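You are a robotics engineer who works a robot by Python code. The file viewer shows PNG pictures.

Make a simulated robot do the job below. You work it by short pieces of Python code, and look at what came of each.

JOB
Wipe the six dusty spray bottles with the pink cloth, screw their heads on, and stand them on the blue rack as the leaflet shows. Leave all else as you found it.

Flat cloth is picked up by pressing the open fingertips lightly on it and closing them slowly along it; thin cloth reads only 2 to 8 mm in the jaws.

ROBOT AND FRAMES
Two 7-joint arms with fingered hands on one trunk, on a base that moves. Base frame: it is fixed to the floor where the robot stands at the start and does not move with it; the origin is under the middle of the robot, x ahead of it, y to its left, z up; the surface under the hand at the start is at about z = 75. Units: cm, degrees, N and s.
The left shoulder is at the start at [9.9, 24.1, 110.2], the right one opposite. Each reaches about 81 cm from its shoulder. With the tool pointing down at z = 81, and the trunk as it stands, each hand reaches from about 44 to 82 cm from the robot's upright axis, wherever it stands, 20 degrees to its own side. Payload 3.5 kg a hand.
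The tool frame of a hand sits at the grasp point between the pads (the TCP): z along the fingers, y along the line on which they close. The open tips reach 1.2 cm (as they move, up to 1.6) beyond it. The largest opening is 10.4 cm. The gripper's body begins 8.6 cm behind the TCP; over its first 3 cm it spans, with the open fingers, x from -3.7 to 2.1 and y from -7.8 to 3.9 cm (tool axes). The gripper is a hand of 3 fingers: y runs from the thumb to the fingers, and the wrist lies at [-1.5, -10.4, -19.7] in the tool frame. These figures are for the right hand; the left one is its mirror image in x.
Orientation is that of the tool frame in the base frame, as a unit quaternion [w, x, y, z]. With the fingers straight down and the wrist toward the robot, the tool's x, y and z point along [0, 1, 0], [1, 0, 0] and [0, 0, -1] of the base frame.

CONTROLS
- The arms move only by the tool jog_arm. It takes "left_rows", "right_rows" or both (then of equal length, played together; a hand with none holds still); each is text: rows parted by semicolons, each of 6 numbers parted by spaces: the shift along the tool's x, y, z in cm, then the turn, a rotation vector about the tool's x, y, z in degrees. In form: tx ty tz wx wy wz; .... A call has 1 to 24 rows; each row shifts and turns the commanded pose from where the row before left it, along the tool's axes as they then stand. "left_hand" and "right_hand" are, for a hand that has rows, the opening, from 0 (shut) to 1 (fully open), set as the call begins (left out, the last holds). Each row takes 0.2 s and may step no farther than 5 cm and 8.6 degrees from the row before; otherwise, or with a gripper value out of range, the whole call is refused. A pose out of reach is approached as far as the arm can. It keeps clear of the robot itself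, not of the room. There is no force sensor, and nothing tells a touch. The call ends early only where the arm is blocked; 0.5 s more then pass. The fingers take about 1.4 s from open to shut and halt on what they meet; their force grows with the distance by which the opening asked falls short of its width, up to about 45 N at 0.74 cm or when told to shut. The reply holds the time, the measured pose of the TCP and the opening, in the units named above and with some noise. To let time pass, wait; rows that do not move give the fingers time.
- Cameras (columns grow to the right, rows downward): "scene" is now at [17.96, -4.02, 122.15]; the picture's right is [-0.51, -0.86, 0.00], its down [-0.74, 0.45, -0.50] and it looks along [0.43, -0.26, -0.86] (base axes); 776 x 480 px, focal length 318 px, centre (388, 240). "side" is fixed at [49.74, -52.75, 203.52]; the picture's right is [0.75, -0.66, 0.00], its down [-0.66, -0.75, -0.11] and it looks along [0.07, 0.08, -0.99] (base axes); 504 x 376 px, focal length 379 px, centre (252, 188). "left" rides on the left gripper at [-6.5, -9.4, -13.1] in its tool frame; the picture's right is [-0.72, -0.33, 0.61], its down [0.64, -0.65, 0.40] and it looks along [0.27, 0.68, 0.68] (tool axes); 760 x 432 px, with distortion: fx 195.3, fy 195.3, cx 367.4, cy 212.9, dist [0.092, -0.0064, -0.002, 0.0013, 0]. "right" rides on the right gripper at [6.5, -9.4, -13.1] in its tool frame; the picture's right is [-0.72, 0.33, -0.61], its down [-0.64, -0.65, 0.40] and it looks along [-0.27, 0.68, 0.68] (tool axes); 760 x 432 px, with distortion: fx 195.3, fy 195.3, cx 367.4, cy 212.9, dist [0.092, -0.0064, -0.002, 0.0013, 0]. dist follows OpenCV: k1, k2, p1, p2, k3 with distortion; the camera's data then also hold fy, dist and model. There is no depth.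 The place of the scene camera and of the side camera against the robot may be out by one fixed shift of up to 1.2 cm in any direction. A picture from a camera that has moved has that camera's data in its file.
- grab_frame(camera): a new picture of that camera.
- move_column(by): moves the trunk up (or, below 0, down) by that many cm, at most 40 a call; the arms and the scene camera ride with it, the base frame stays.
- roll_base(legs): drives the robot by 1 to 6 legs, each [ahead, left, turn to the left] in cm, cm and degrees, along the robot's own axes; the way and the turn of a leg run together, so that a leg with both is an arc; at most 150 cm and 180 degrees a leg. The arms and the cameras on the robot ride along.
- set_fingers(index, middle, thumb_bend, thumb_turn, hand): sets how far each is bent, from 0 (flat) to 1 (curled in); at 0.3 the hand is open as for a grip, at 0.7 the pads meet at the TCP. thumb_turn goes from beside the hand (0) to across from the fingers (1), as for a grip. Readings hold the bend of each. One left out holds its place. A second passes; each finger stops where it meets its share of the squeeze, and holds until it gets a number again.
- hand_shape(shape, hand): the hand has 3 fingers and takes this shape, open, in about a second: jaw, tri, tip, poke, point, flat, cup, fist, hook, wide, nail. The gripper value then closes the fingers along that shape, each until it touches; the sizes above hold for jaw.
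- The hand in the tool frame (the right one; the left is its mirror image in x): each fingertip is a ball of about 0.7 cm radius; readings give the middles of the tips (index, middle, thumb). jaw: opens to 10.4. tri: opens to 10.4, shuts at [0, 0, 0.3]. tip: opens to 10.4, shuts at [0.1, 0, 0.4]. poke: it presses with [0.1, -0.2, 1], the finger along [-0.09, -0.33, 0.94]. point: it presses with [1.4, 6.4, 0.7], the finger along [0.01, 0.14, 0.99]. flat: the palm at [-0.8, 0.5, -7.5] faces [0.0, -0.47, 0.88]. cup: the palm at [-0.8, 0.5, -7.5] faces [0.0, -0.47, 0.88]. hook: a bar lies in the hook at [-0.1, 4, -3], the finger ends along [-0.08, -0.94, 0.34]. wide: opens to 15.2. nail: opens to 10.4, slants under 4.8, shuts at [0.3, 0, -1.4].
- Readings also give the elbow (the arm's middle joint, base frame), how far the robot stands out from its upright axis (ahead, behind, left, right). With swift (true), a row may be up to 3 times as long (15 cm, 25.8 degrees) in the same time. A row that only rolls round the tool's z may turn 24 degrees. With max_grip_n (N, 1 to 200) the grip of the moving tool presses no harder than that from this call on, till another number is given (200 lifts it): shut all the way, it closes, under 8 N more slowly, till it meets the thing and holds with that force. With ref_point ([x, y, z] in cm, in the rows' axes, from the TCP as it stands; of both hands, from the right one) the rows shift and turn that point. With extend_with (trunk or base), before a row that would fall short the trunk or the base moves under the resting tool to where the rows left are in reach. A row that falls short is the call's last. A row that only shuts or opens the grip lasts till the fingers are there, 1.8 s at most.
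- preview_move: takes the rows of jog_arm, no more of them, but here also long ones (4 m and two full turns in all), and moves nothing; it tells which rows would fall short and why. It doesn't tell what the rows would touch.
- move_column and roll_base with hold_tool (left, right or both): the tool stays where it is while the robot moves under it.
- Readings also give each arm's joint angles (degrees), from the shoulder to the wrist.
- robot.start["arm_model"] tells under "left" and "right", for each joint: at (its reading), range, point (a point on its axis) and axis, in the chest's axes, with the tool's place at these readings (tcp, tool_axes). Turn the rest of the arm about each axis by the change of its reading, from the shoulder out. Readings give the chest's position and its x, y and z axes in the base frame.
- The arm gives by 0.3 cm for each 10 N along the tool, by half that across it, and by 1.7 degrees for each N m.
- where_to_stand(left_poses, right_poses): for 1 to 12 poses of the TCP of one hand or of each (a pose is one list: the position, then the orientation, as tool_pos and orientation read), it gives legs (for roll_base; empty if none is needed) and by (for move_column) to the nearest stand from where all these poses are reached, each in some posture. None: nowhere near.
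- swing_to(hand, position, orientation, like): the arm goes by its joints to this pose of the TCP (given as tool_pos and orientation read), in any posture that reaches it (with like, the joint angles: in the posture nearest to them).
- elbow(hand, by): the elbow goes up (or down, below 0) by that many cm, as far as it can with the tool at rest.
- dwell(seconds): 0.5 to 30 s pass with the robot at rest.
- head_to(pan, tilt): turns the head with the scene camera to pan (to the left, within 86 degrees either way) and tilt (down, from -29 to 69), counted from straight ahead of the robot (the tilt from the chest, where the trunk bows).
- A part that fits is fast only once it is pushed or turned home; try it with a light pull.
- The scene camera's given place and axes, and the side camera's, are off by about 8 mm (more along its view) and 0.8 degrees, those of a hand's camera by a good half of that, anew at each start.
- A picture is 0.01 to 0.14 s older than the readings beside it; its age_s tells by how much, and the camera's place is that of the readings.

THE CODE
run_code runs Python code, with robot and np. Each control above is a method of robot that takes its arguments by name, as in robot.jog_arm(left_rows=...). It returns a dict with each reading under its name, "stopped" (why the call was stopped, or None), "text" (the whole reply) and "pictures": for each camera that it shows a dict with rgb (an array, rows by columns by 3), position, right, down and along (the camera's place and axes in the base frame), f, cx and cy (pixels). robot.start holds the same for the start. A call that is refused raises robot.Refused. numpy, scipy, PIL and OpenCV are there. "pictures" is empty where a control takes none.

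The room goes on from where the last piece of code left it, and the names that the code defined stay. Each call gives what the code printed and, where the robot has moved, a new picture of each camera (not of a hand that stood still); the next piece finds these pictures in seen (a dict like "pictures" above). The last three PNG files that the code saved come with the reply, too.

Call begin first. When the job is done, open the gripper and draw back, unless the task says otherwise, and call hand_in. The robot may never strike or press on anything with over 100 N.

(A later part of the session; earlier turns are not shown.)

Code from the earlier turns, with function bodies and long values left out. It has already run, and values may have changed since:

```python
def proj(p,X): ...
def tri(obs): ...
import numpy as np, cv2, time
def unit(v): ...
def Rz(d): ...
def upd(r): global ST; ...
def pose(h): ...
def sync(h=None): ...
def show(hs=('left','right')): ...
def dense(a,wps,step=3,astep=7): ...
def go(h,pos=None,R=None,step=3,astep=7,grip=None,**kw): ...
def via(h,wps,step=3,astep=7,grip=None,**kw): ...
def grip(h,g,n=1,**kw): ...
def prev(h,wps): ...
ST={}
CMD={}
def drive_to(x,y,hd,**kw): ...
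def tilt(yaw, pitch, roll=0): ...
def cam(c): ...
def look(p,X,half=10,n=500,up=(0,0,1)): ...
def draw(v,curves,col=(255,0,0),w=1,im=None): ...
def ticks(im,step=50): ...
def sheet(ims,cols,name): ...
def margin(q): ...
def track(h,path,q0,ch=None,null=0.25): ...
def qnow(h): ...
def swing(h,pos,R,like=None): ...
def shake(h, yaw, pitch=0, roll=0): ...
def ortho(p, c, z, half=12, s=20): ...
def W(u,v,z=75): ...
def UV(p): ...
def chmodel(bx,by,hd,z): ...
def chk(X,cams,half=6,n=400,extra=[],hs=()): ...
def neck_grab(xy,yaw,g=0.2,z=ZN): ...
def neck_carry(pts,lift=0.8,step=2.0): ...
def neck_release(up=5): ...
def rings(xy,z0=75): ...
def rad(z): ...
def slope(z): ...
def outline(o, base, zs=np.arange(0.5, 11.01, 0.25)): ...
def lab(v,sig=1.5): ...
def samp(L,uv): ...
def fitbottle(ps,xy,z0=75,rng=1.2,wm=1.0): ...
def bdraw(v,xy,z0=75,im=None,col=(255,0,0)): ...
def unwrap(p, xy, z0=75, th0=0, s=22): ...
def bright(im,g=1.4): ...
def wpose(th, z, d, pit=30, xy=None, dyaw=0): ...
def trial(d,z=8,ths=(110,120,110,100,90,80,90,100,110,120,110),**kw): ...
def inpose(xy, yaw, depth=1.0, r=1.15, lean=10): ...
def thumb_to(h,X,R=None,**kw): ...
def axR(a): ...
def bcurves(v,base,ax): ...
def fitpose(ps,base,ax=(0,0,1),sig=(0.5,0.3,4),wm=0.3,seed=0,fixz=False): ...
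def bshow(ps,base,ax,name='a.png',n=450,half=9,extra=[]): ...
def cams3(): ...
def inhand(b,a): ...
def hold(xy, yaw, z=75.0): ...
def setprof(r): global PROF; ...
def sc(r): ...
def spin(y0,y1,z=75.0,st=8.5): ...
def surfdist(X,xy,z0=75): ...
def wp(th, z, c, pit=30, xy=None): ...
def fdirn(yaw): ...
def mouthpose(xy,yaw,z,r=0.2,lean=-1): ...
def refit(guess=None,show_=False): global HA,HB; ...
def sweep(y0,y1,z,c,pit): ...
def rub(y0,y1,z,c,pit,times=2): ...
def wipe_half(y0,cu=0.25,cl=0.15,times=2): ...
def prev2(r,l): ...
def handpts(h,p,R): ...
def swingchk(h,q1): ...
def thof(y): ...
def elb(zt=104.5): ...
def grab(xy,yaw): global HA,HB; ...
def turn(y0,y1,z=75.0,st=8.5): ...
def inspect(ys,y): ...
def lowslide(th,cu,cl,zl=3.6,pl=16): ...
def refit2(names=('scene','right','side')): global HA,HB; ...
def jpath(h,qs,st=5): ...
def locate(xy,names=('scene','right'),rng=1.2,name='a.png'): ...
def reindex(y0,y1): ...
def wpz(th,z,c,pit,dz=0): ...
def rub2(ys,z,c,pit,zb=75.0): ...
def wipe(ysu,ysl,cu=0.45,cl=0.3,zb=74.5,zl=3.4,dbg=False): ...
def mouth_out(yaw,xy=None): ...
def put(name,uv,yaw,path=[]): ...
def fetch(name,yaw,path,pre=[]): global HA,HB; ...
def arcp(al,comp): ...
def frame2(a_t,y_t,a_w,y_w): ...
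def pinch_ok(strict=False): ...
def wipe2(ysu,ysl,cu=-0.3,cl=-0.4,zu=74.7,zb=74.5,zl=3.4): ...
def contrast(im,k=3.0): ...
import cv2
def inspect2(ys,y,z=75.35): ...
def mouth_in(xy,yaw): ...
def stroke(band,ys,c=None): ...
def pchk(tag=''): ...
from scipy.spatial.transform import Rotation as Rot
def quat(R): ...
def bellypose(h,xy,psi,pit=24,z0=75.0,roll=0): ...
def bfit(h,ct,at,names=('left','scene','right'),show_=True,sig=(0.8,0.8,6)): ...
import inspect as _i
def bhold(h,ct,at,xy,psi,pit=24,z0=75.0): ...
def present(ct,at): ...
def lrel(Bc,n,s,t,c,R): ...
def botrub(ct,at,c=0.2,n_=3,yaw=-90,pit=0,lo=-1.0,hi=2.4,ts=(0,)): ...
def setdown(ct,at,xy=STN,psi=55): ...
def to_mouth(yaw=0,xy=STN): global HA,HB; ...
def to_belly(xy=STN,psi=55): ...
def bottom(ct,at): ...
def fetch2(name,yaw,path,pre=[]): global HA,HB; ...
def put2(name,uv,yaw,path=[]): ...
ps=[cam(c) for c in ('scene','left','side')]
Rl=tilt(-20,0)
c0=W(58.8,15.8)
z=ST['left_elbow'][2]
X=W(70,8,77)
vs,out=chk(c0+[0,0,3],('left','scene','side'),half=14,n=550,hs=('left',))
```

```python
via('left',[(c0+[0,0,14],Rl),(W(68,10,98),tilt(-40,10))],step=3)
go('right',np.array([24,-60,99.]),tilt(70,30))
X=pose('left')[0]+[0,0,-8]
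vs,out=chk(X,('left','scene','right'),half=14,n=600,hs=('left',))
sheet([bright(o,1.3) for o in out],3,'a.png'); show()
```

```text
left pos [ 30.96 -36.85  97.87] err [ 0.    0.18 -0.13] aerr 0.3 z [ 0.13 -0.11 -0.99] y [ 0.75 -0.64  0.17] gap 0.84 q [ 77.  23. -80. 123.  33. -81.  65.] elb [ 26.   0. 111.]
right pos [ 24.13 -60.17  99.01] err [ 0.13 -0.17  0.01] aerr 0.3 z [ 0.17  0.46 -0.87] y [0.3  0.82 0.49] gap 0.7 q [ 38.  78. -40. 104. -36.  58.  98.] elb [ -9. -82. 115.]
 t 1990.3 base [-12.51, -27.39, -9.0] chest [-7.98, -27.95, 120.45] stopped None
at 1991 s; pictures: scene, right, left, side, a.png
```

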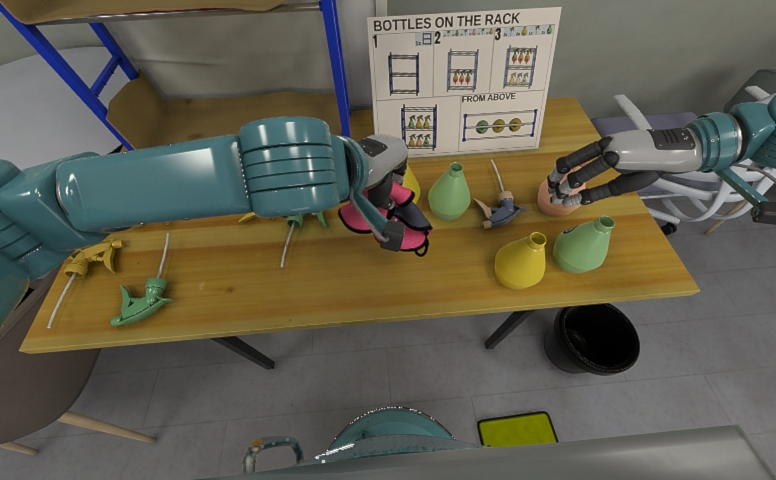

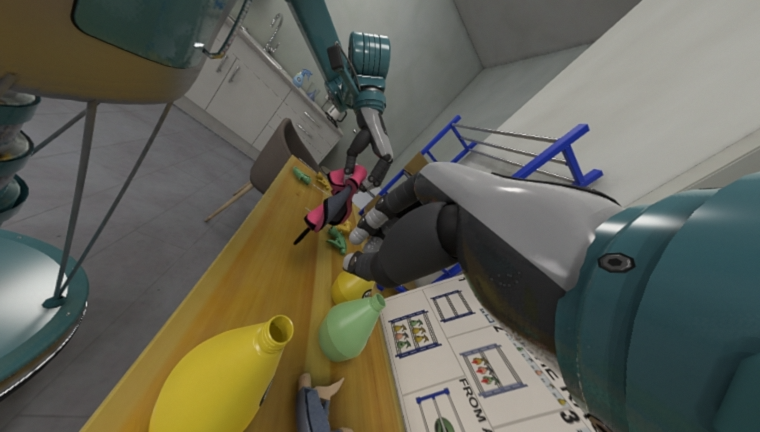

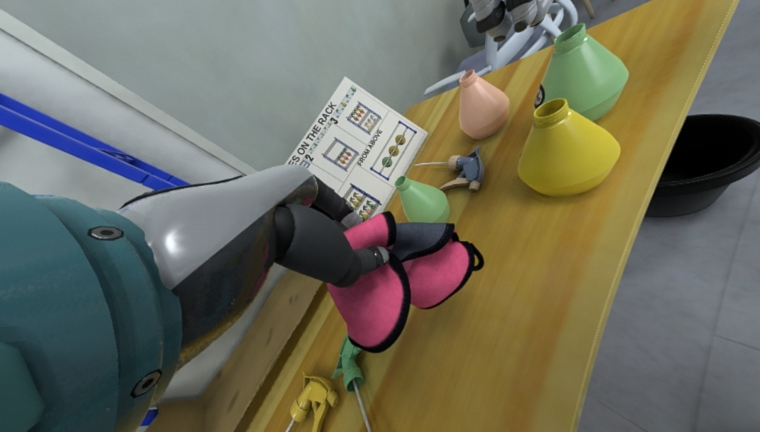

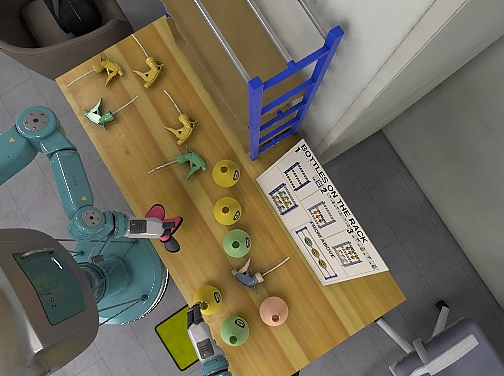

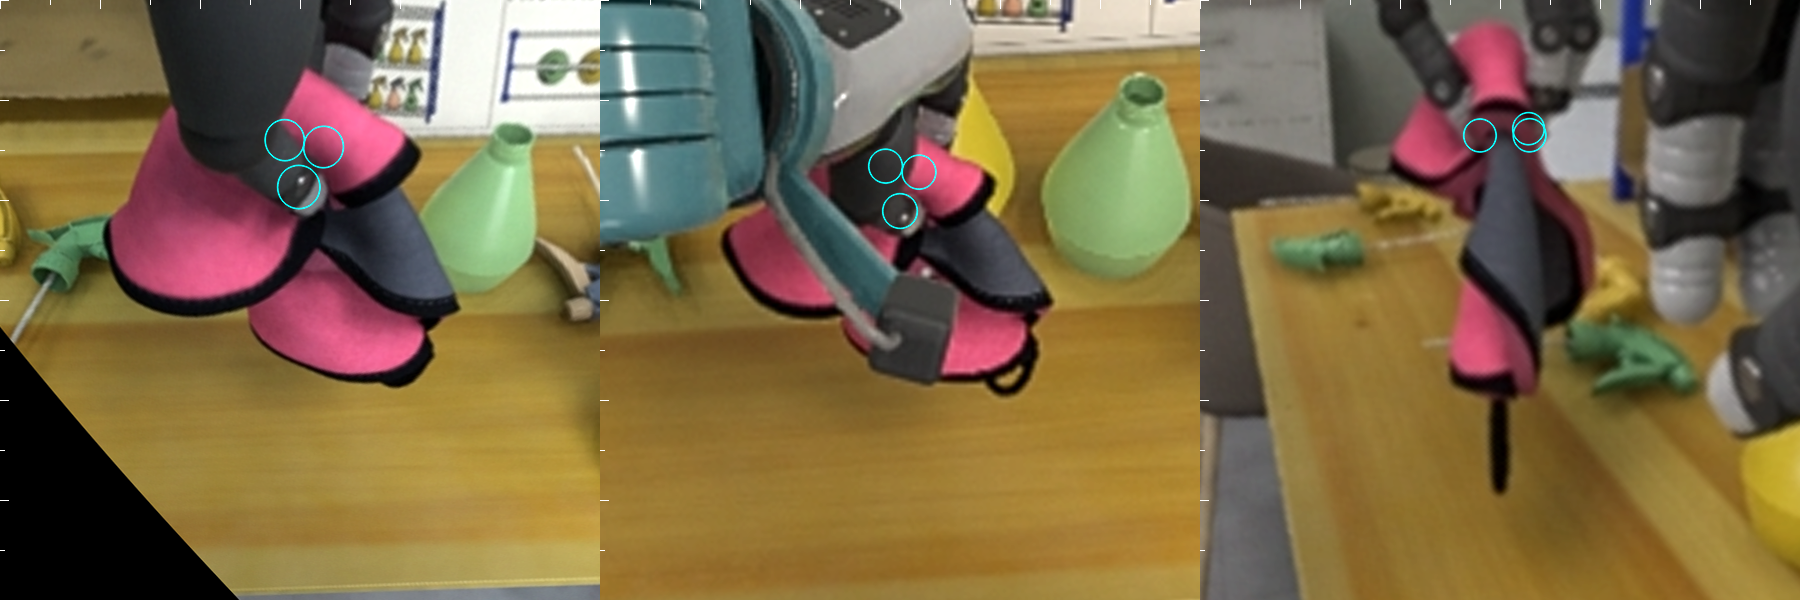

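```python
Rl=tilt(-25,0)
via('left',[(W(68,5,93),Rl),(W(68,5,88),Rl),(W(69,8,82),Rl),(W(69.5,10,78.2),Rl)],step=2)
grip('left',0.6); upd(robot.dwell(seconds=0.5))
via('left',[(W(69.5,10,86),Rl),(W(56,14,95),tilt(-50,10))],step=2.5)
X=W(70.8,6,77)
ps=[cam(c) for c in ('scene','left','side')]
sheet([ticks(bright(ortho(p,X,76.5,14,20),1.3)) for p in ps],3,'a.png'); show()
```

```text
left pos [ 36.59 -25.88  94.93] err [-0.18 -0.09 -0.07] aerr 0.4 z [ 0.11 -0.13 -0.98] y [ 0.63 -0.76  0.18] gap 6.21 q [ 80.  49. -85. 121.  46. -50.  42.] elb [ 22.  13. 114.]
right pos [ 24.1  -60.15  99.  ] err [ 0.1  -0.15  0.  ] aerr 0.3 z [ 0.17  0.47 -0.87] y [0.3  0.81 0.5 ] gap 0.7 q [ 37.  78. -40. 104. -36.  58.  98.] elb [ -9. -82. 115.]
 t 2000.7 base [-12.51, -27.39, -9.0] chest [-7.83, -27.85, 120.58] stopped None
at 2001 s; pictures: scene, left, side, a.png
```

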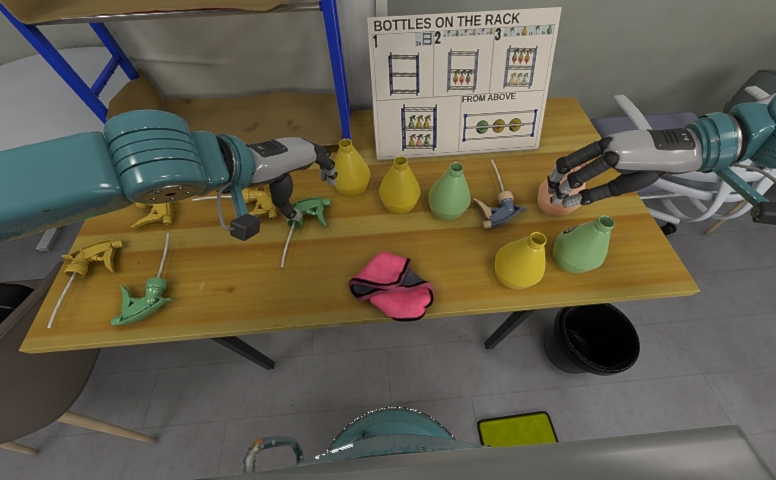

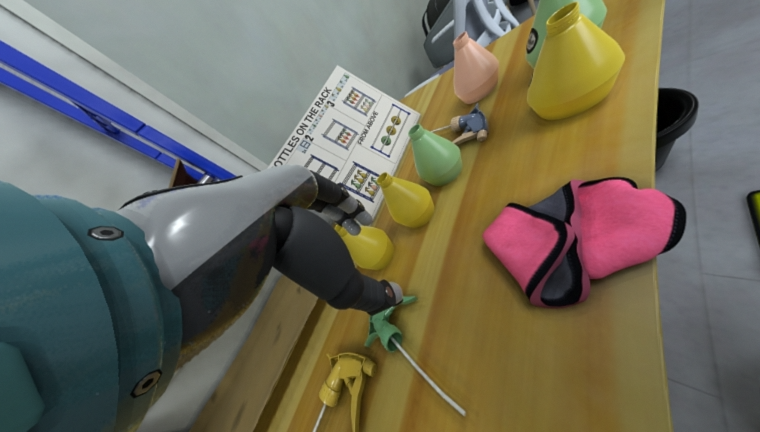

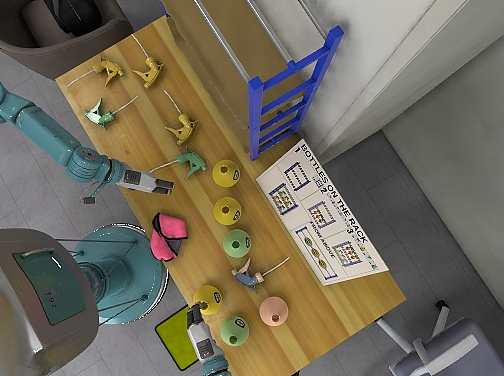

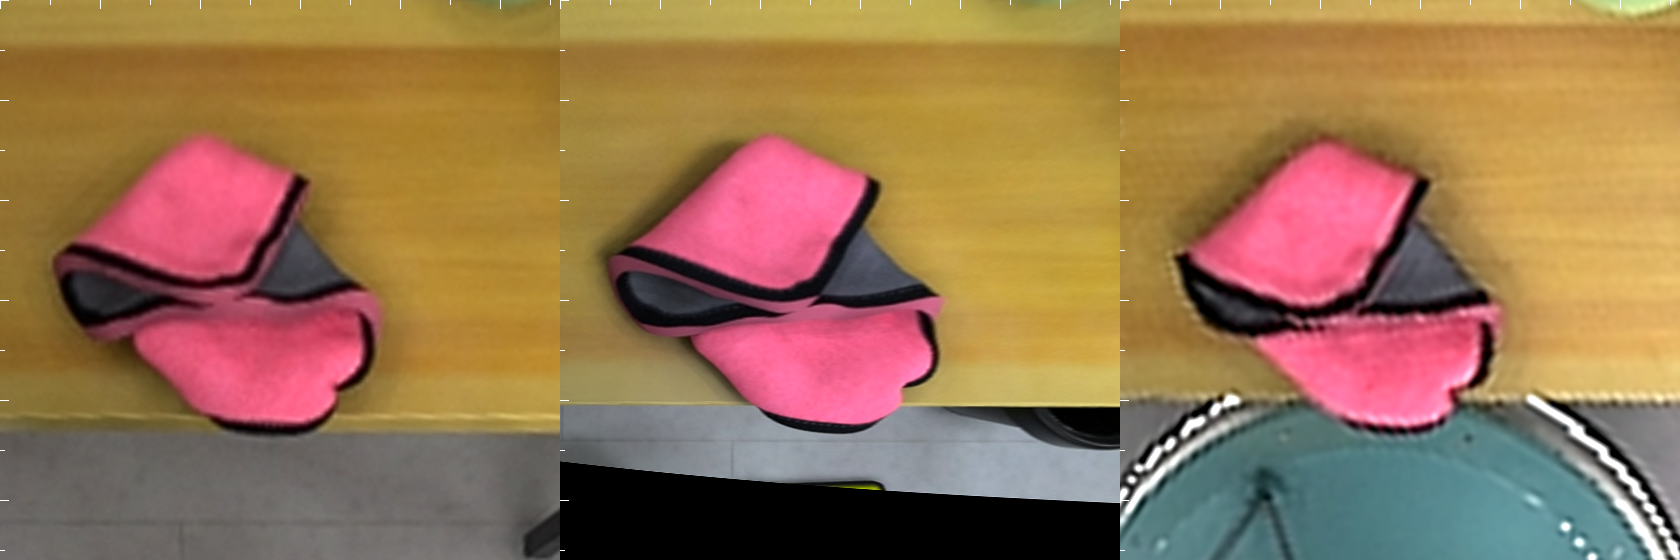

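```python
sync()
go('right',np.array([30,-52,106.]),tilt(55,30))
try: swing('right',np.array([31,-50,108.]),tilt(50,30),like=[59,62,-44,121,95,-37,-14.])
except robot.Refused as e: print('refused',e)
drive_to(-5.5,-11,-9)
via('left',[(W(36,24,88),tilt(-30,15))],grip=0.5)
show()
X=W(39,28,76.5)
ps=[cam(c) for c in ('scene','left','side')]
sheet([ticks(bright(ortho(p,W(37,27),76.5,11,27),1.3)) for p in ps],3,'a.png')
```

```text
base [-5.41, -11.03, -9.5] None
left pos [49.73 -7.34 88.17] err [-0.01  0.24  0.17] aerr 0.2 z [ 0.22 -0.13 -0.97] y [ 0.84 -0.48  0.26] gap 5.08 q [ 65.  44. -81. 112.  19. -53.  63.] elb [ 28.  28. 108.]
right pos [ 37.98 -33.49 108.02] err [0.   0.01 0.  ] aerr 0.3 z [ 0.32  0.38 -0.87] y [0.56 0.66 0.5 ] gap 0.7 q [ 56.  67. -42. 123.  97. -40. -16.] elb [  4. -64. 113.]
 t 2009.1 base [-5.39, -10.98, -9.5] chest [-1.03, -11.29, 120.55] stopped None
at 2009 s; pictures: scene, right, left, side, a.png
```

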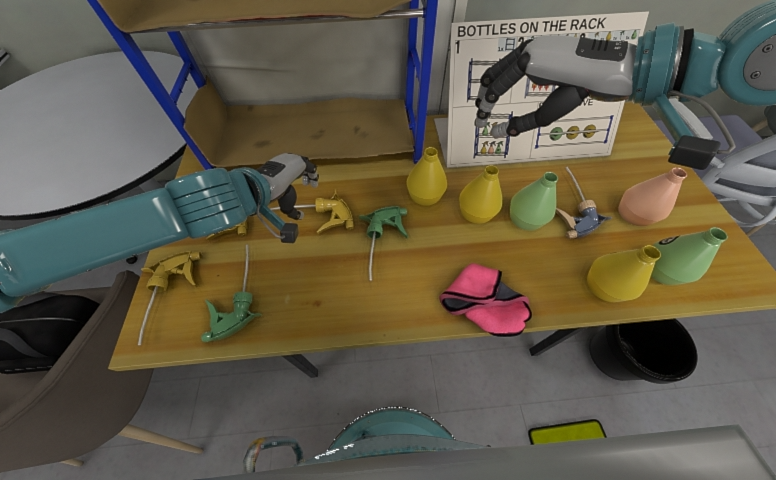

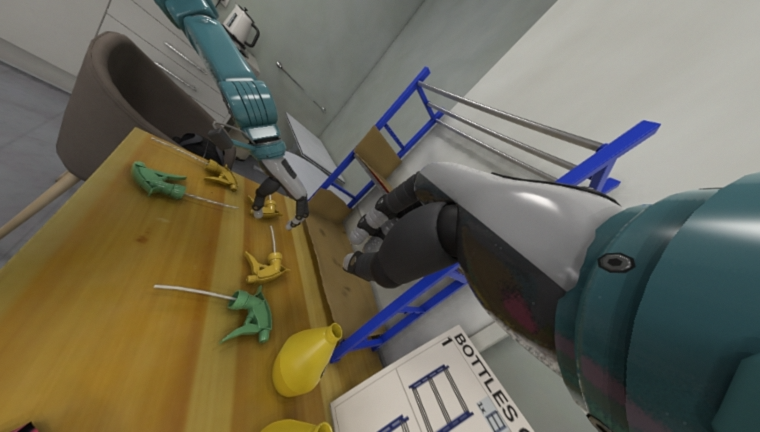

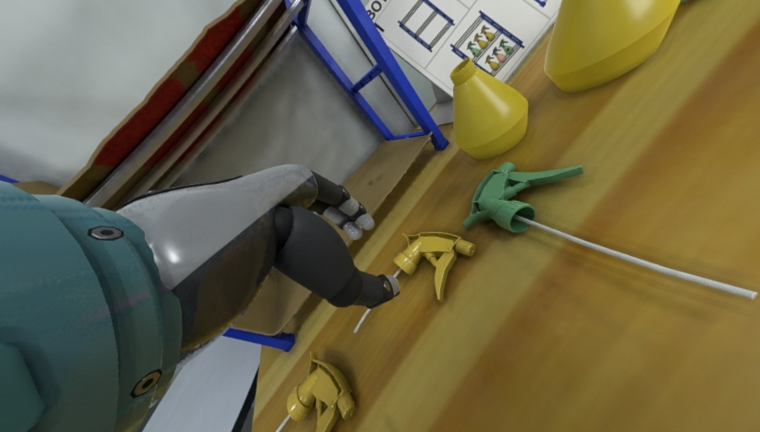

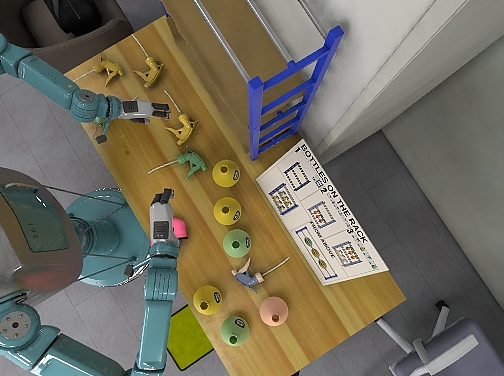

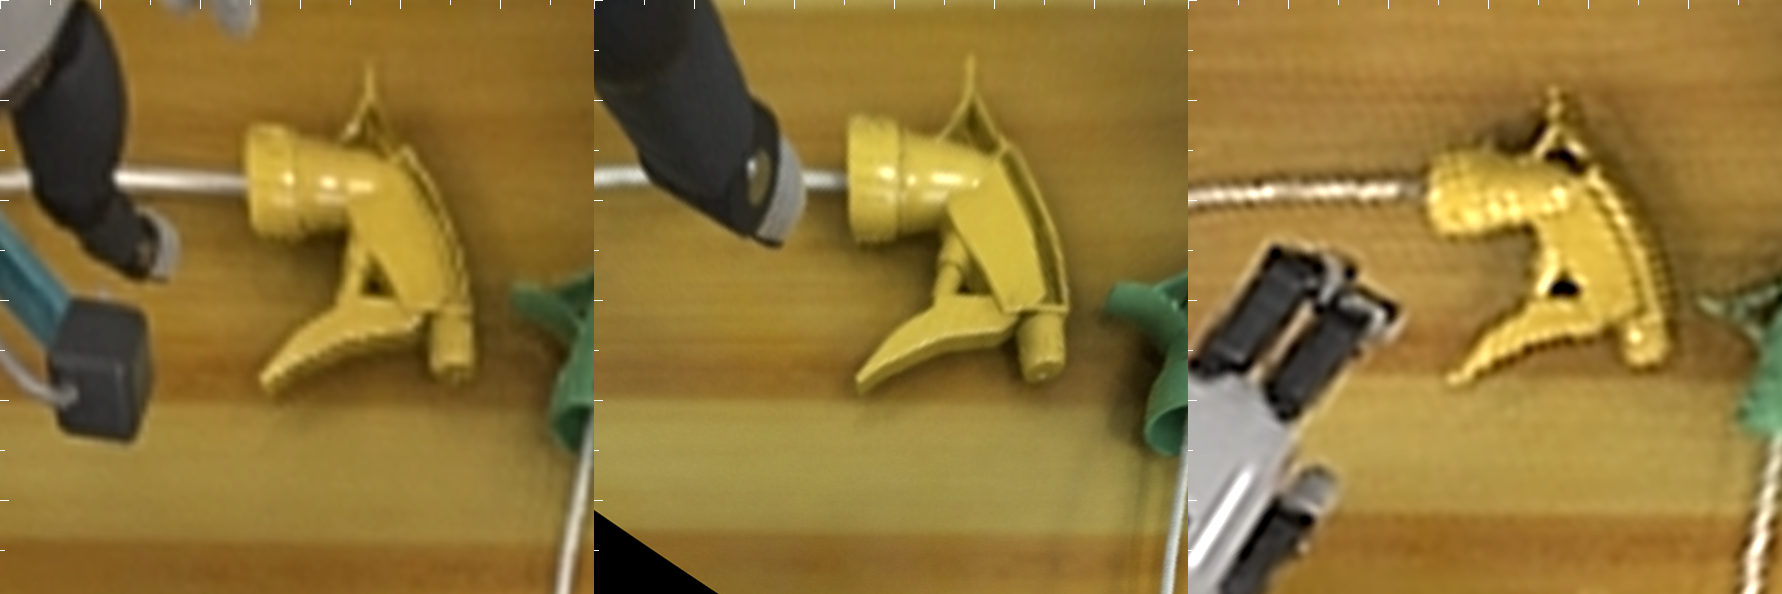

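```python
HV=[cam('scene'),cam('left')]
via('left',[(W(27,28,87),tilt(-80,10))],step=3); HV.append(cam('left'))
via('left',[(W(31,36,86),tilt(-10,10))],step=3); HV.append(cam('left'))
for p in HV: print(UV(p['position']),p['position'][2])
X=W(36,28,76.5)
hv=[look(p,X,10,700) for p in HV]
sheet([ticks(bright(v['rgb'],1.3)) for v in hv],2,'a.png'); show()
```

```text
[ 48.24 -15.19] 133.60352254334575
[37.44  9.56] 98.40237395914141
[17.87 18.03] 98.51119239148582
[37.39 24.01] 97.36048416596924
left pos [62.48 -4.52 86.13] err [ 0.11 -0.02  0.13] aerr 0.4 z [ 0.17 -0.03 -0.98] y [ 0.97 -0.17  0.18] gap 5.1 q [ 81.  30. -96.  77.  31. -49.  73.] elb [ 33.  20. 112.]
right pos [ 37.98 -33.5  108.01] err [ 0.    0.   -0.01] aerr 0.3 z [ 0.32  0.38 -0.87] y [0.56 0.66 0.5 ] gap 0.7 q [ 56.  67. -42. 123.  97. -40. -16.] elb [  4. -64. 113.]
 t 2014.3 base [-5.39, -10.98, -9.5] chest [-1.03, -11.3, 120.57] stopped None
at 2014 s; pictures: scene, left, side, a.png
```

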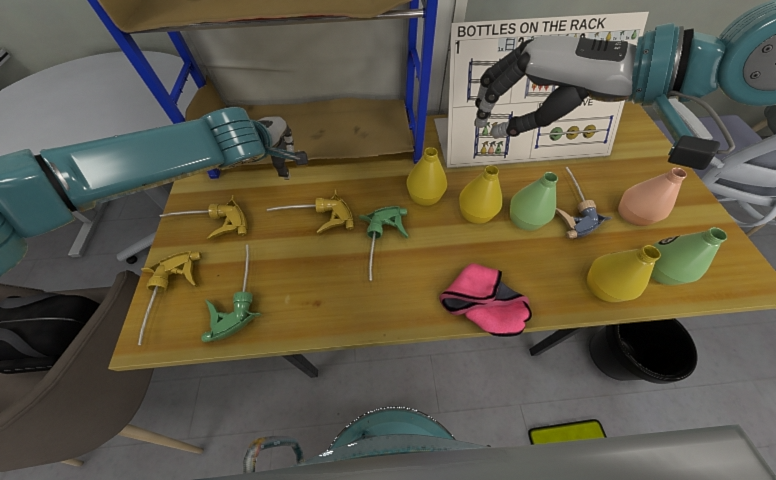

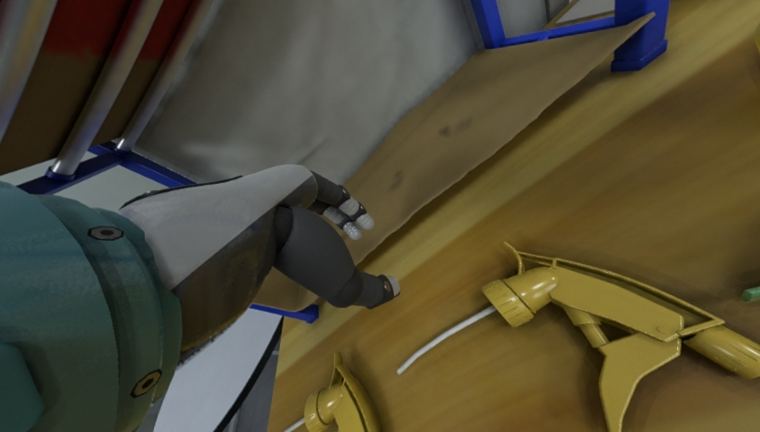

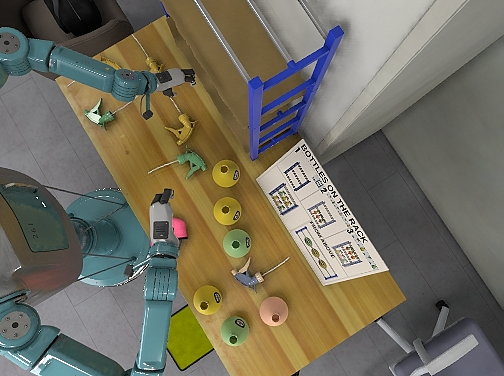

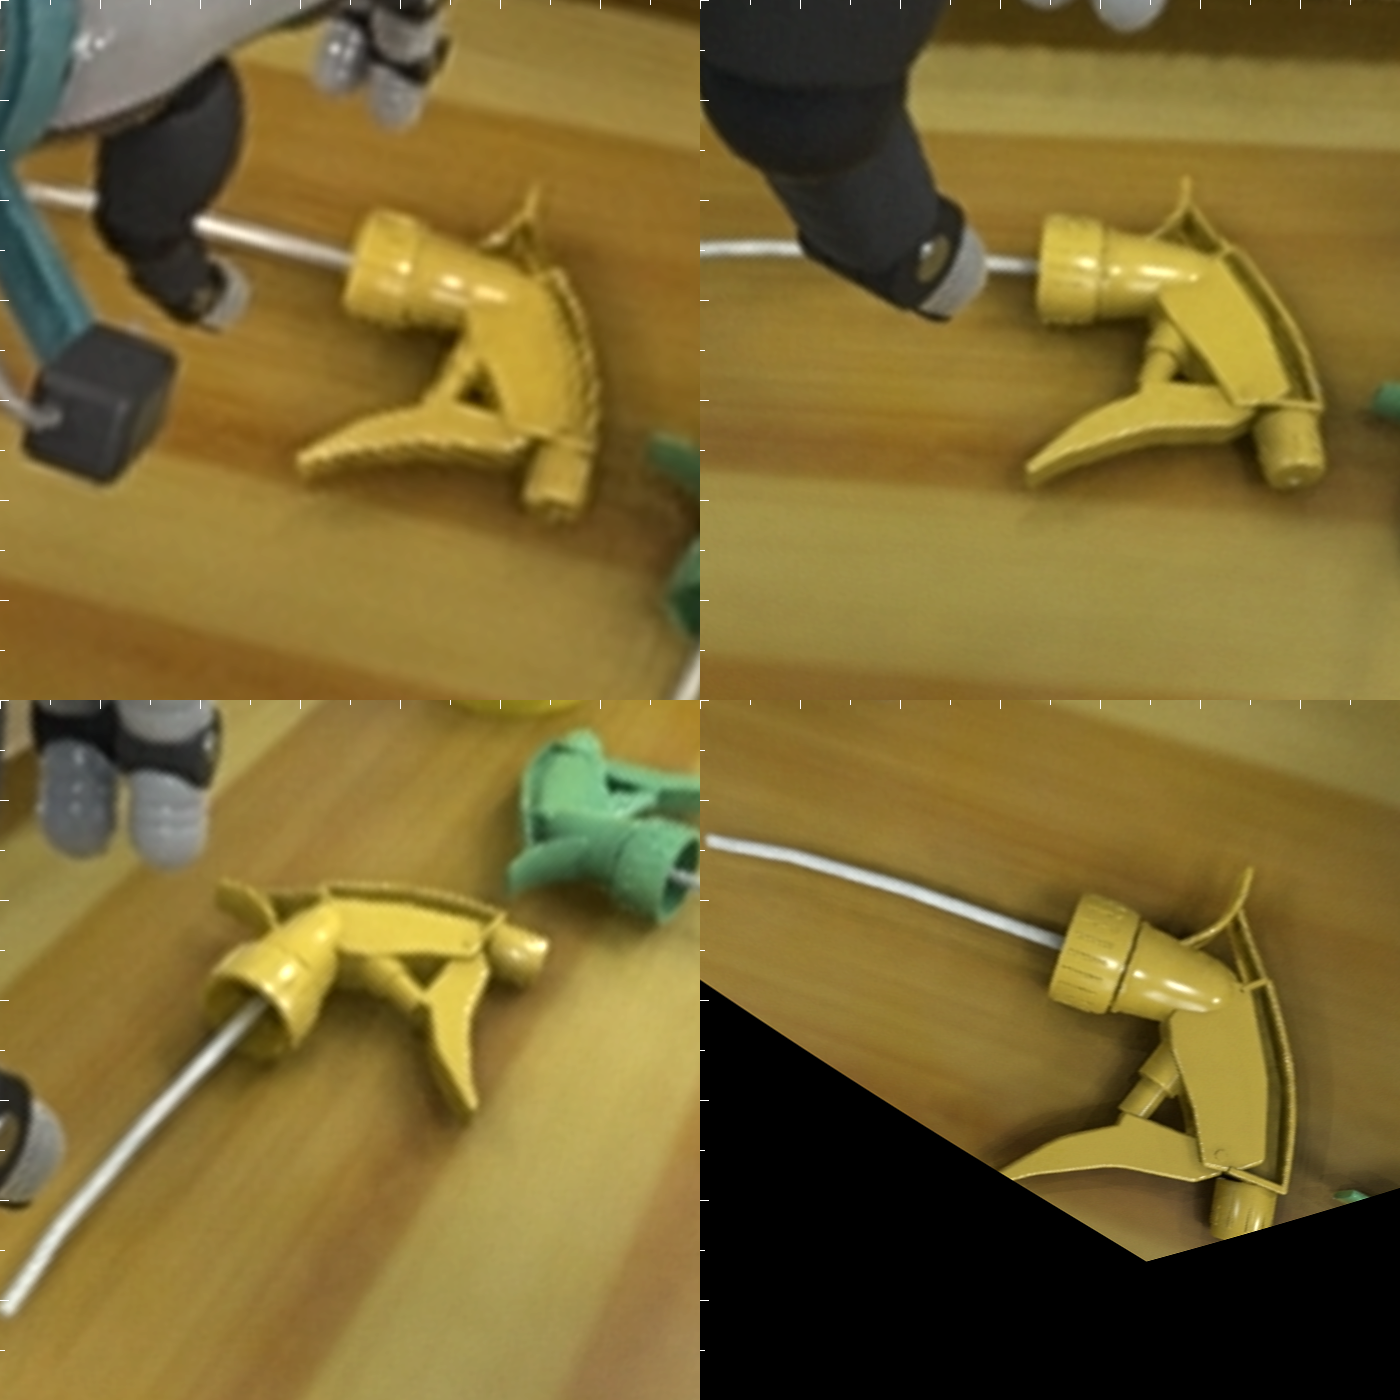

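```python
K={'nozzle':[(0,552,508),(1,592,478),(2,542,247)],'trig':[(0,303,464),(1,332,472),(2,470,412)],'tail':[(0,535,190),(1,486,180),(2,225,192),(3,550,170)],
'collar':[(0,357,263),(1,343,268),(2,252,315),(3,366,245)],'tip':[(2,8,610),(3,8,141)],'bend':[(2,52,545),(3,95,156)],'mid':[(2,130,452),(3,200,186)]}
P3={}
for k,o in K.items():
    X,e=tri([(hv[i],u,v) for i,u,v in o]); P3[k]=X; print(k,X,UV(X),e)
a=unit(P3['collar']-P3['mid']); print('tube dir',a)
sheet([ticks(bright(ortho(HV[3],W(35,27),76.6,(11,8),50),1.3))],1,'a.png')
```

```text
nozzle [ 49.28 -14.35  76.23] [42.76 24.59] [0.15 0.23 0.36]
trig [49.86 -7.4  76.14] [35.8  24.09] [0.06 0.03 0.05]
tail [ 59.83 -13.    77.15] [39.8  34.81] [0.03 0.13 0.16 0.03]
collar [56.68 -8.14 76.89] [35.48 30.94] [0.1  0.09 0.05 0.06]
tip [57.86  2.65 77.37] [24.64 30.43] [0.01 0.01]
bend [58.22  0.43 76.54] [26.78 31.14] [0.04 0.04]
mid [57.89 -2.85 76.39] [30.07 31.32] [0.03 0.03]
tube dir [-0.22 -0.97  0.09]
at 2014 s; pictures: a.png
```

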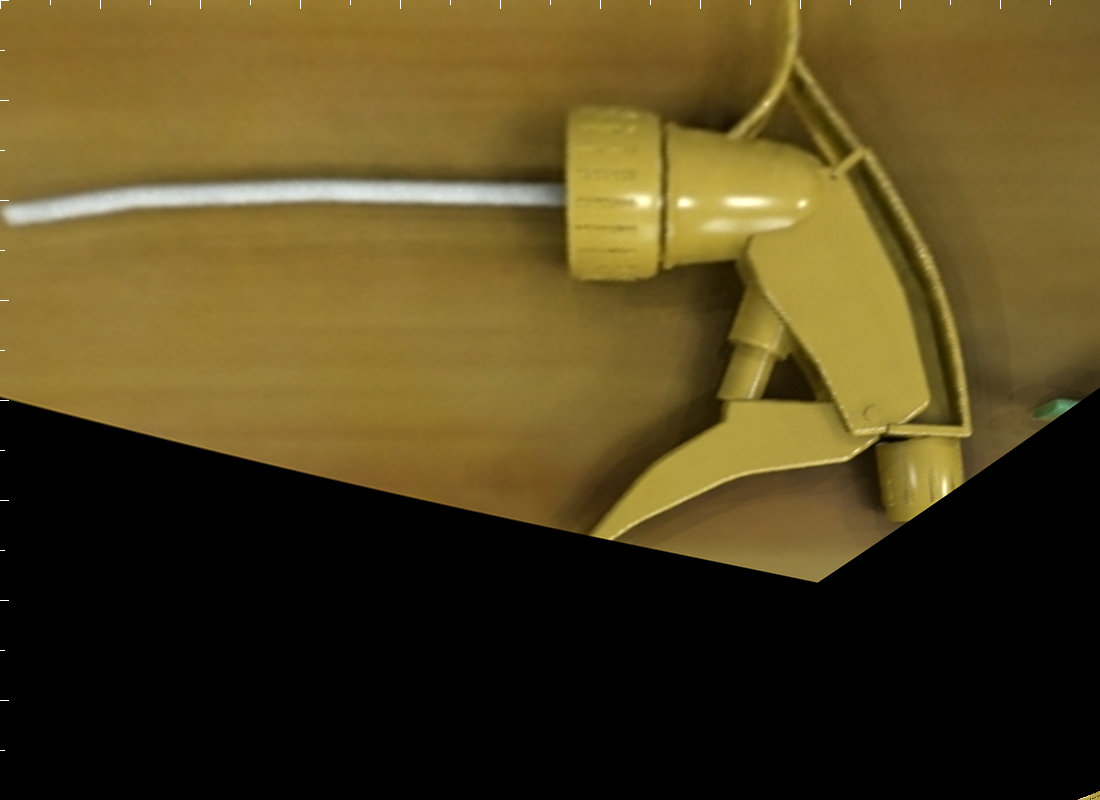

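```python
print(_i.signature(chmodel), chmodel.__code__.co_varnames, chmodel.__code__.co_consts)
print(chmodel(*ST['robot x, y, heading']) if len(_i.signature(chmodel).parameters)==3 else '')
print(ST['chest position'],ST['chest axes'],ST['trunk travel left (down, up)'])
print(ST['arm_model']['left']['range'])
print(shake('left',0,20))
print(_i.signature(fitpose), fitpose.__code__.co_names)
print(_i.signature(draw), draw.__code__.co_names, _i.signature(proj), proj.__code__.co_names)
```

```text
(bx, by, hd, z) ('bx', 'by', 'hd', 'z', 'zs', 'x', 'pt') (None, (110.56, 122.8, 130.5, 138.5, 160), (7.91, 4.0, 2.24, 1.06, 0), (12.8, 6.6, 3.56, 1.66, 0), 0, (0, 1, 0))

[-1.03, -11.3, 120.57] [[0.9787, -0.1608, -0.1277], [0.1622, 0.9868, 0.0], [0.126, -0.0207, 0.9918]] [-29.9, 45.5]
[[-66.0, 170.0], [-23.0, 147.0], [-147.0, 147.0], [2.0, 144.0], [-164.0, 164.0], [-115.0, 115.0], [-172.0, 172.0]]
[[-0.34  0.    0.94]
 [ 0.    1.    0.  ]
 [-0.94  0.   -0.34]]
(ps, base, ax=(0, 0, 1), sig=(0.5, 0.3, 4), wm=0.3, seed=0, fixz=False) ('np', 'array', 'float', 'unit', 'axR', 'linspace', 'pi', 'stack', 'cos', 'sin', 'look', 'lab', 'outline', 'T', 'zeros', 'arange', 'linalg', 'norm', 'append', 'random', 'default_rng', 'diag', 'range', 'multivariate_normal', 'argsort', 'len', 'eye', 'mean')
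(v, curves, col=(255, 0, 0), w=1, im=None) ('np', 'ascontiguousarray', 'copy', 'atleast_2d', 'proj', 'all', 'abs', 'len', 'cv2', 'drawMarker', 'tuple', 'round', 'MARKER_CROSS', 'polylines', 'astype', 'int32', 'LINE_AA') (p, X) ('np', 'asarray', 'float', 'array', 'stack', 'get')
at 2014 s; pictures: none, as the robot has not moved
```

```python
from scipy.ndimage import map_coordinates
def _poly(pts,w,sgn,step=0.35):
    out=[]
    for p,q in zip(pts[:-1],pts[1:]):
        p=np.array(p,float);q=np.array(q,float);L=np.linalg.norm(q-p);t=(q-p)/L;k=max(1,int(L/step))
        for s in (np.arange(k)+.5)/k:
            x=p+(q-p)*s; out.append((x[0],x[1],t[0],t[1],sgn*-t[1],sgn*t[0],w))
    return out
EXT=np.array(_poly([(-2.7,4.68),(-0.85,6.0),(1.4,7.28),(3.2,7.82),(4.8,8.02)],0.8,1)
   +_poly([(-1.3,3.45),(-2.2,4.2),(-2.8,4.42),(-3.9,4.42)],0.7,1)
   +_poly([(4.6,3.05),(5.5,1.65),(6.85,0.5)],0.5,-1)+_poly([(6.95,0.85),(5.65,3.4),(5.35,5.5)],0.5,1))
TUBE=np.array([(0,0,0),(-0.05,0,-4.5),(0.05,0.05,-8.7),(0.45,0.15,-11.2)],float)
def _cyl(p,q,r0,r1,step=0.3):
    p=np.array(p,float);q=np.array(q,float);L=np.linalg.norm(q-p);k=max(2,int(L/step))
    return [(*(p+(q-p)*s),*((q-p)/L),r0+(r1-r0)*s) for s in (np.arange(k)+.5)/k]
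CYLH=np.array(_cyl((0,0,0.1),(0,0,1.5),1.72,1.69,0.15)+_cyl((0,0,2.05),(0.03,0,3.2),1.38,1.25,0.25)+_cyl((5.1,0,7.08),(6.3,0,7.08),0.84,0.8))
CYLT=np.array(_cyl((0,0,-0.6),TUBE[1],.22,.22,0.6)+_cyl(TUBE[1],TUBE[2],.22,.22,0.7)+_cyl(TUBE[2],TUBE[3],.22,.22,0.8))
def head_edges(cpos,O,R,tube=True):
    c=R.T@(cpos-O); P=[];T=[]
    X=np.c_[EXT[:,0],np.zeros(len(EXT)),EXT[:,1]]; d=X-c; m=np.c_[EXT[:,4],np.zeros(len(EXT)),EXT[:,5]]
    X[:,1]=EXT[:,6]*np.sign(d[:,1])*np.where((m*d).sum(1)<0,1,-1); P.append(X); T.append(np.c_[EXT[:,2],np.zeros(len(EXT)),EXT[:,3]])
    C=np.r_[CYLH,CYLT] if tube else CYLH
    s=np.cross(C[:,3:6],C[:,:3]-c); s/=np.linalg.norm(s,axis=1,keepdims=True)
    for k in (1,-1): P.append(C[:,:3]+k*s*C[:,6:7]); T.append(C[:,3:6])
    a0=np.arctan2(c[1],c[0]); sp=np.pi*(0.45 if c[2]>0 else 0.95); an=a0+np.linspace(-sp,sp,16)
    P.append(np.c_[1.72*np.cos(an),1.72*np.sin(an),0*an]); T.append(np.c_[-np.sin(an),np.cos(an),0*an])
    return np.vstack(P)@R.T+O,np.vstack(T)@R.T
def grads(v,sg):
    L=cv2.cvtColor(np.ascontiguousarray(v['rgb']),cv2.COLOR_RGB2LAB).astype(np.float32)*[1,1.6,1.6]
    L=cv2.GaussianBlur(L.astype(np.float32),(0,0),sg); ok=cv2.erode((v['rgb'].sum(2)>0).astype(np.uint8),np.ones((int(4*sg)+3,)*2,np.uint8))[...,None]
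    return cv2.Sobel(L,cv2.CV_32F,1,0)*sg/8*ok,cv2.Sobel(L,cv2.CV_32F,0,1)*sg/8*ok
def cem_pose(vs,edges,O,R,sig,piv=np.zeros(3),seed=0,its=14,N=160,sgs=(6,3),prior=0.01):
    # edges(cpos,O,R)->points,tangents ; sig = 3 world shifts + 3 world turns (deg)
    rng=np.random.default_rng(seed); sig=np.array(sig,float); mu=np.zeros(6); Cv=np.diag(sig**2); Pw=O+R@piv
    E=[edges(v['position'],O,R) for v in vs]
    for it in range(its):
        if it in (0,its//2): G=[grads(v,sgs[it>0]) for v in vs]
        S=rng.multivariate_normal(mu,Cv,N); dR=Rot.from_rotvec(np.radians(S[:,3:])).as_matrix(); sc=np.zeros(N)
        for v,(P,T),(gx,gy) in zip(vs,E,G):
            Q=np.einsum('nij,mj->nmi',dR,P-Pw)+Pw+S[:,None,:3]
            u=proj(v,Q.reshape(-1,3)).reshape(N,-1,2); t=proj(v,P+0.1*T)-proj(v,P); t/=np.linalg.norm(t,axis=1,keepdims=True)+1e-9
            ix=np.clip(np.round(u[...,0]).astype(int),0,gx.shape[1]-1); iy=np.clip(np.round(u[...,1]).astype(int),0,gx.shape[0]-1)
            g=np.linalg.norm(gx[iy,ix]*(-t[None,:,1,None])+gy[iy,ix]*t[None,:,0,None],axis=2)
            sc+=(g/(g+6)).mean(1)
        sc=sc/len(vs)-prior*((S/np.maximum(sig,1e-6))**2).sum(1)/6
        k=np.argsort(-sc)[:N//7]; D=S[k]-mu; mu=S[k].mean(0); Cv=0.35*Cv+0.65*(0.5*np.cov(S[k].T)+0.5*D.T@D/len(k))
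    dR=Rot.from_rotvec(np.radians(mu[3:])).as_matrix()
    return dR@(O-Pw)+Pw+mu[:3],dR@R,sc[k].mean()
def hdraw(v,O,R,im=None,tube=True,col=(255,0,0)):
    P,T=head_edges(v['position'],O,R,tube); return draw(v,[np.array([p-0.08*t,p+0.08*t]) for p,t in zip(P,T)],col,1,im)
def fithead(ps,O,R,sig=(0.4,0.4,0.2,2,2,4),tube=True,name='a.png',half=11,cen=(1.5,0,-0.5),n=560,seed=0):
    vs=[look(p,O+R@np.array(cen),half,n) for p in ps]
    O2,R2,sc=cem_pose(vs,lambda c,O_,R_:head_edges(c,O_,R_,tube),O,R,sig,piv=np.array([1,0,2.]),seed=seed)
    print('head',O2,'a',R2[:,2],'n',R2[:,0],'score %.3f'%sc)
    if name: sheet([hdraw(v,O2,R2,bright(v['rgb'],1.3),tube) for v in vs],min(len(vs),3) if len(vs)!=4 else 2,name)
    return O2,R2
def hframe(a,n): a=unit(a); n=unit(n-a*(a@n)); return np.c_[n,np.cross(a,n),a]
def lying(hd):  # nominal orientation of a lying head whose top points to heading hd
    return Rz(hd)@hframe(np.array([1,0,-0.06]),np.array([0,-1,-0.07]))
import time; t0=time.time()
O,R=fithead(HV,np.array([56.68,-8.14,76.8]),lying(-99.5),sig=(0.3,0.3,0.2,2,2,3),n=650); print(time.time()-t0)
for k in ('tip','nozzle','trig','tail','bend'): print(k,R.T@(P3[k]-O))
```

```text
head [56.84 -8.1  76.69] a [-0.14 -0.99 -0.06] n [-0.99  0.15 -0.06] score 0.620
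3.28316068649292
tip [  0.52  -0.07 -10.8 ]
nozzle [ 6.58 -0.41  7.28]
trig [7.03 0.08 0.33]
tail [-3.7  -0.49  4.4 ]
bend [-0.11  0.67 -8.61]
at 2014 s; pictures: a.png
```

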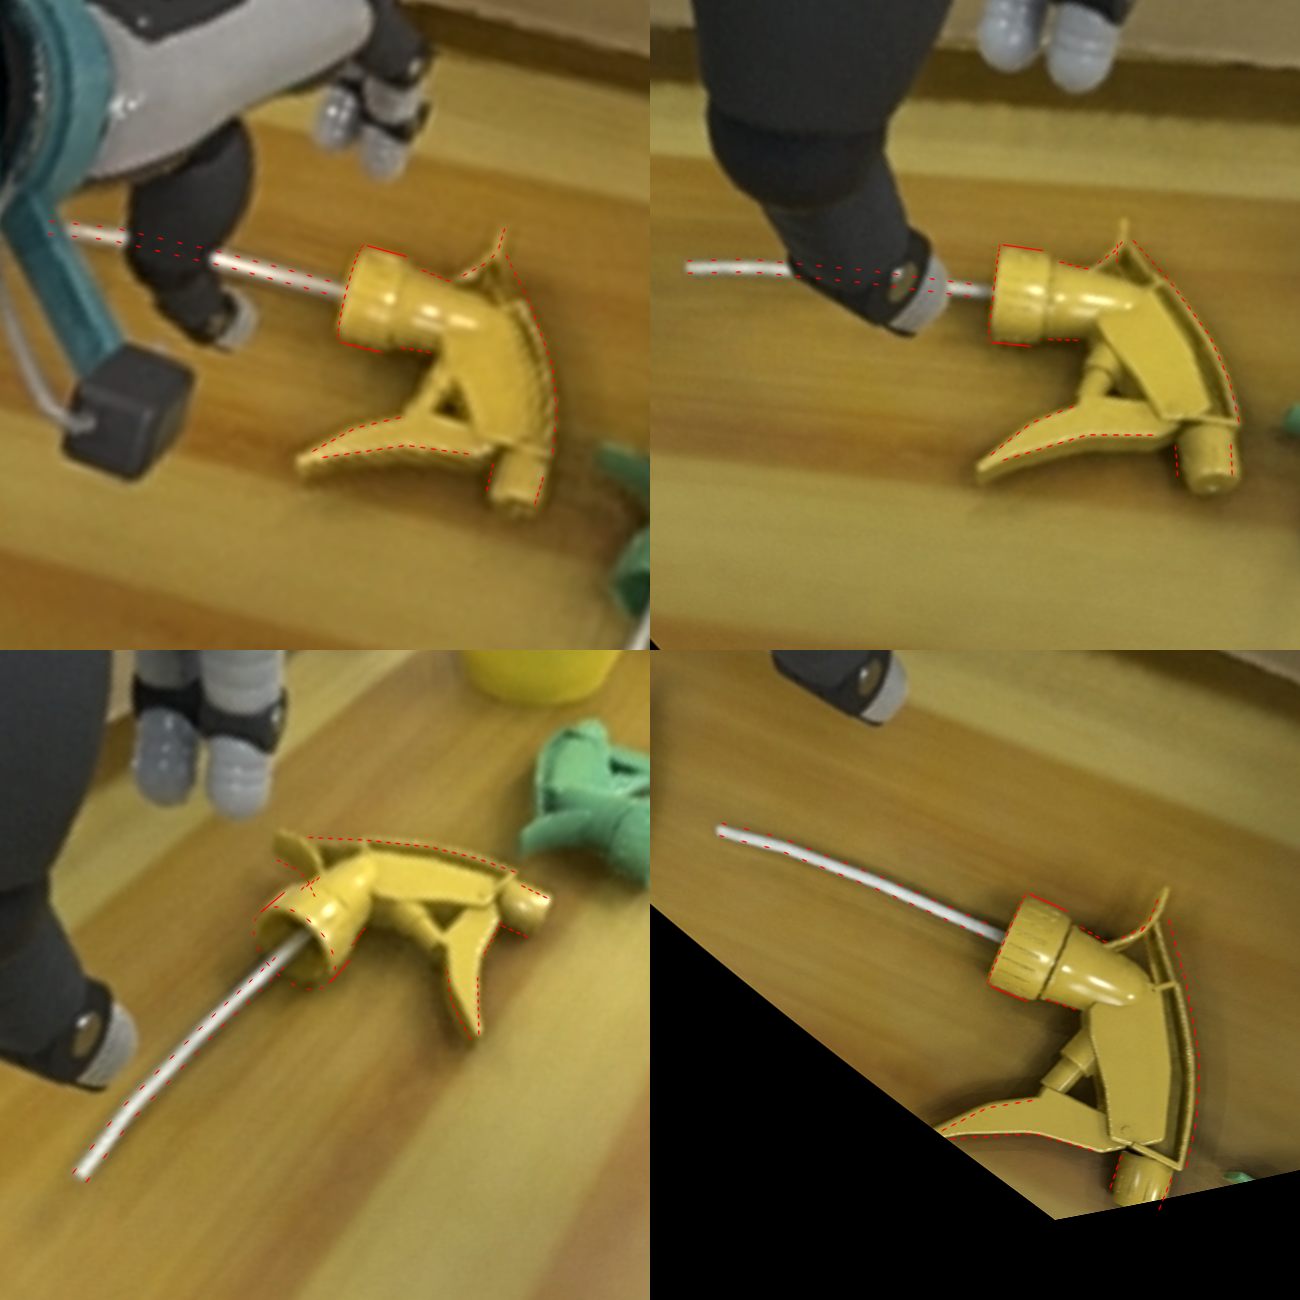

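```python
TUBE=np.array([(0,0,0),(-0.05,0,-4.5),(0.05,0.05,-8.6),(0.5,0.0,-10.85)],float)
CYLT=np.array(_cyl((0,0,-0.6),TUBE[1],.21,.21,0.6)+_cyl(TUBE[1],TUBE[2],.21,.21,0.7)+_cyl(TUBE[2],TUBE[3],.21,.21,0.8))
CYLH=np.array(_cyl((0,0,0.1),(0,0,1.5),1.68,1.65,0.15)+_cyl((0,0,2.05),(0.03,0,3.2),1.36,1.24,0.25)+_cyl((5.1,0,7.15),(6.3,0,7.15),0.82,0.78))
def hgrasp(O,R,pit=22,b0=-0.1,a0=2.25):
    c,s=np.cos(np.radians(pit)),np.sin(np.radians(pit))
    y=np.array([-1.,0,0]); z=np.array([0,c,-s]); G=np.c_[np.cross(y,z),y,z]
    return O+R@np.array([0,b0,a0]),R@G
HD={'YA':(O,R)}
pg,Rg=hgrasp(O,R); print(pg,np.round(Rg,2))
AS=W(40,14)[:2]
def upright(psi): return Rz(psi-90)   # head frame, seen from a left hand with yaw psi: nozzle to the hand's right
for psi in (-40,-60):
    pu,Ru=hgrasp(np.array([*W(32,14)[:2],101]),upright(psi)); ps_,Rs=hgrasp(np.array([*AS,86.7]),upright(psi))
    wps=[(pg-6*Rg[:,2],Rg),(pg,Rg),(pg+[0,0,8],Rg),(pu,Ru),(ps_+[0,0,13.5],Rs),(ps_,Rs)]
    path=dense(CMD['left'],wps,3,8); Q,E=track('left',path,qnow('left')); print(psi,E.max()); print(np.round(Q[::4])); print(np.round(Q[-1]))
    print(prev('left',wps))
```

```text
[ 56.51 -10.33  76.65] [[ 0.1   0.99  0.12]
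 [ 0.9  -0.15  0.42]
 [ 0.43  0.06 -0.9 ]]
-40 4.407111123780856
[[  80.   25.  -97.   76.   30.  -58.   73.]
 [  74.    2. -101.   57.   27.  -74.   70.]
 [  78.    8.  -96.   68.   28.  -81.   66.]
 [  77.   28.  -91.  103.   20.  -89.   97.]
 [  70.   41.  -86.  127.    8.  -94.  125.]
 [  52.   46.  -74.  144.  -13. -101.  143.]
 [  25.   24.  -58.  144.  -39. -100.  130.]
 [   8.   18.  -53.  130.  -52.  -79.  135.]]
[  3.  18. -52. 121. -57. -70. 144.]
left hand would fall short: row 4, 5 (row 4: joint 4 at its end (1 is at the shoulder); short by 3.9 cm and 15.0 degrees; another posture of the arm reaches the last pose; with extend_with the robot looks for a place from which the rows are in reach)
left fingertips at the last pose, as now bent (base frame): [[41.8, -7.8, 89.4], [41.3, -7.4, 87.8], [37.2, -12.7, 88.8]]
-60 5.604342990502697
[[  80.   25.  -97.   76.   30.  -58.   73.]
 [  74.    2. -101.   57.   27.  -74.   70.]
 [  78.    8.  -96.   68.   28.  -81.   66.]
 [  77.   32.  -88.  106.   24.  -82.   93.]
 [  68.   51.  -80.  130.   14.  -76.  118.]
 [  48.   64.  -68.  144.   -7.  -69.  147.]
 [  35.   41.  -61.  144.  -19.  -81.  139.]
 [  15.   38.  -57.  130.  -37.  -60.  144.]]
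[ 11.  36. -55. 125. -41. -55. 146.]
left hand would fall short: row 4, 5 (row 4: joint 4 at its end (1 is at the shoulder); short by 3.9 cm and 14.0 degrees; another posture of the arm reaches the last pose; with extend_with the robot looks for a place from which the rows are in reach)
left fingertips at the last pose, as now bent (base frame): [[42.4, -8.8, 89.3], [42.1, -8.2, 87.8], [36.4, -11.9, 88.8]]
at 2014 s; pictures: scene, side
```

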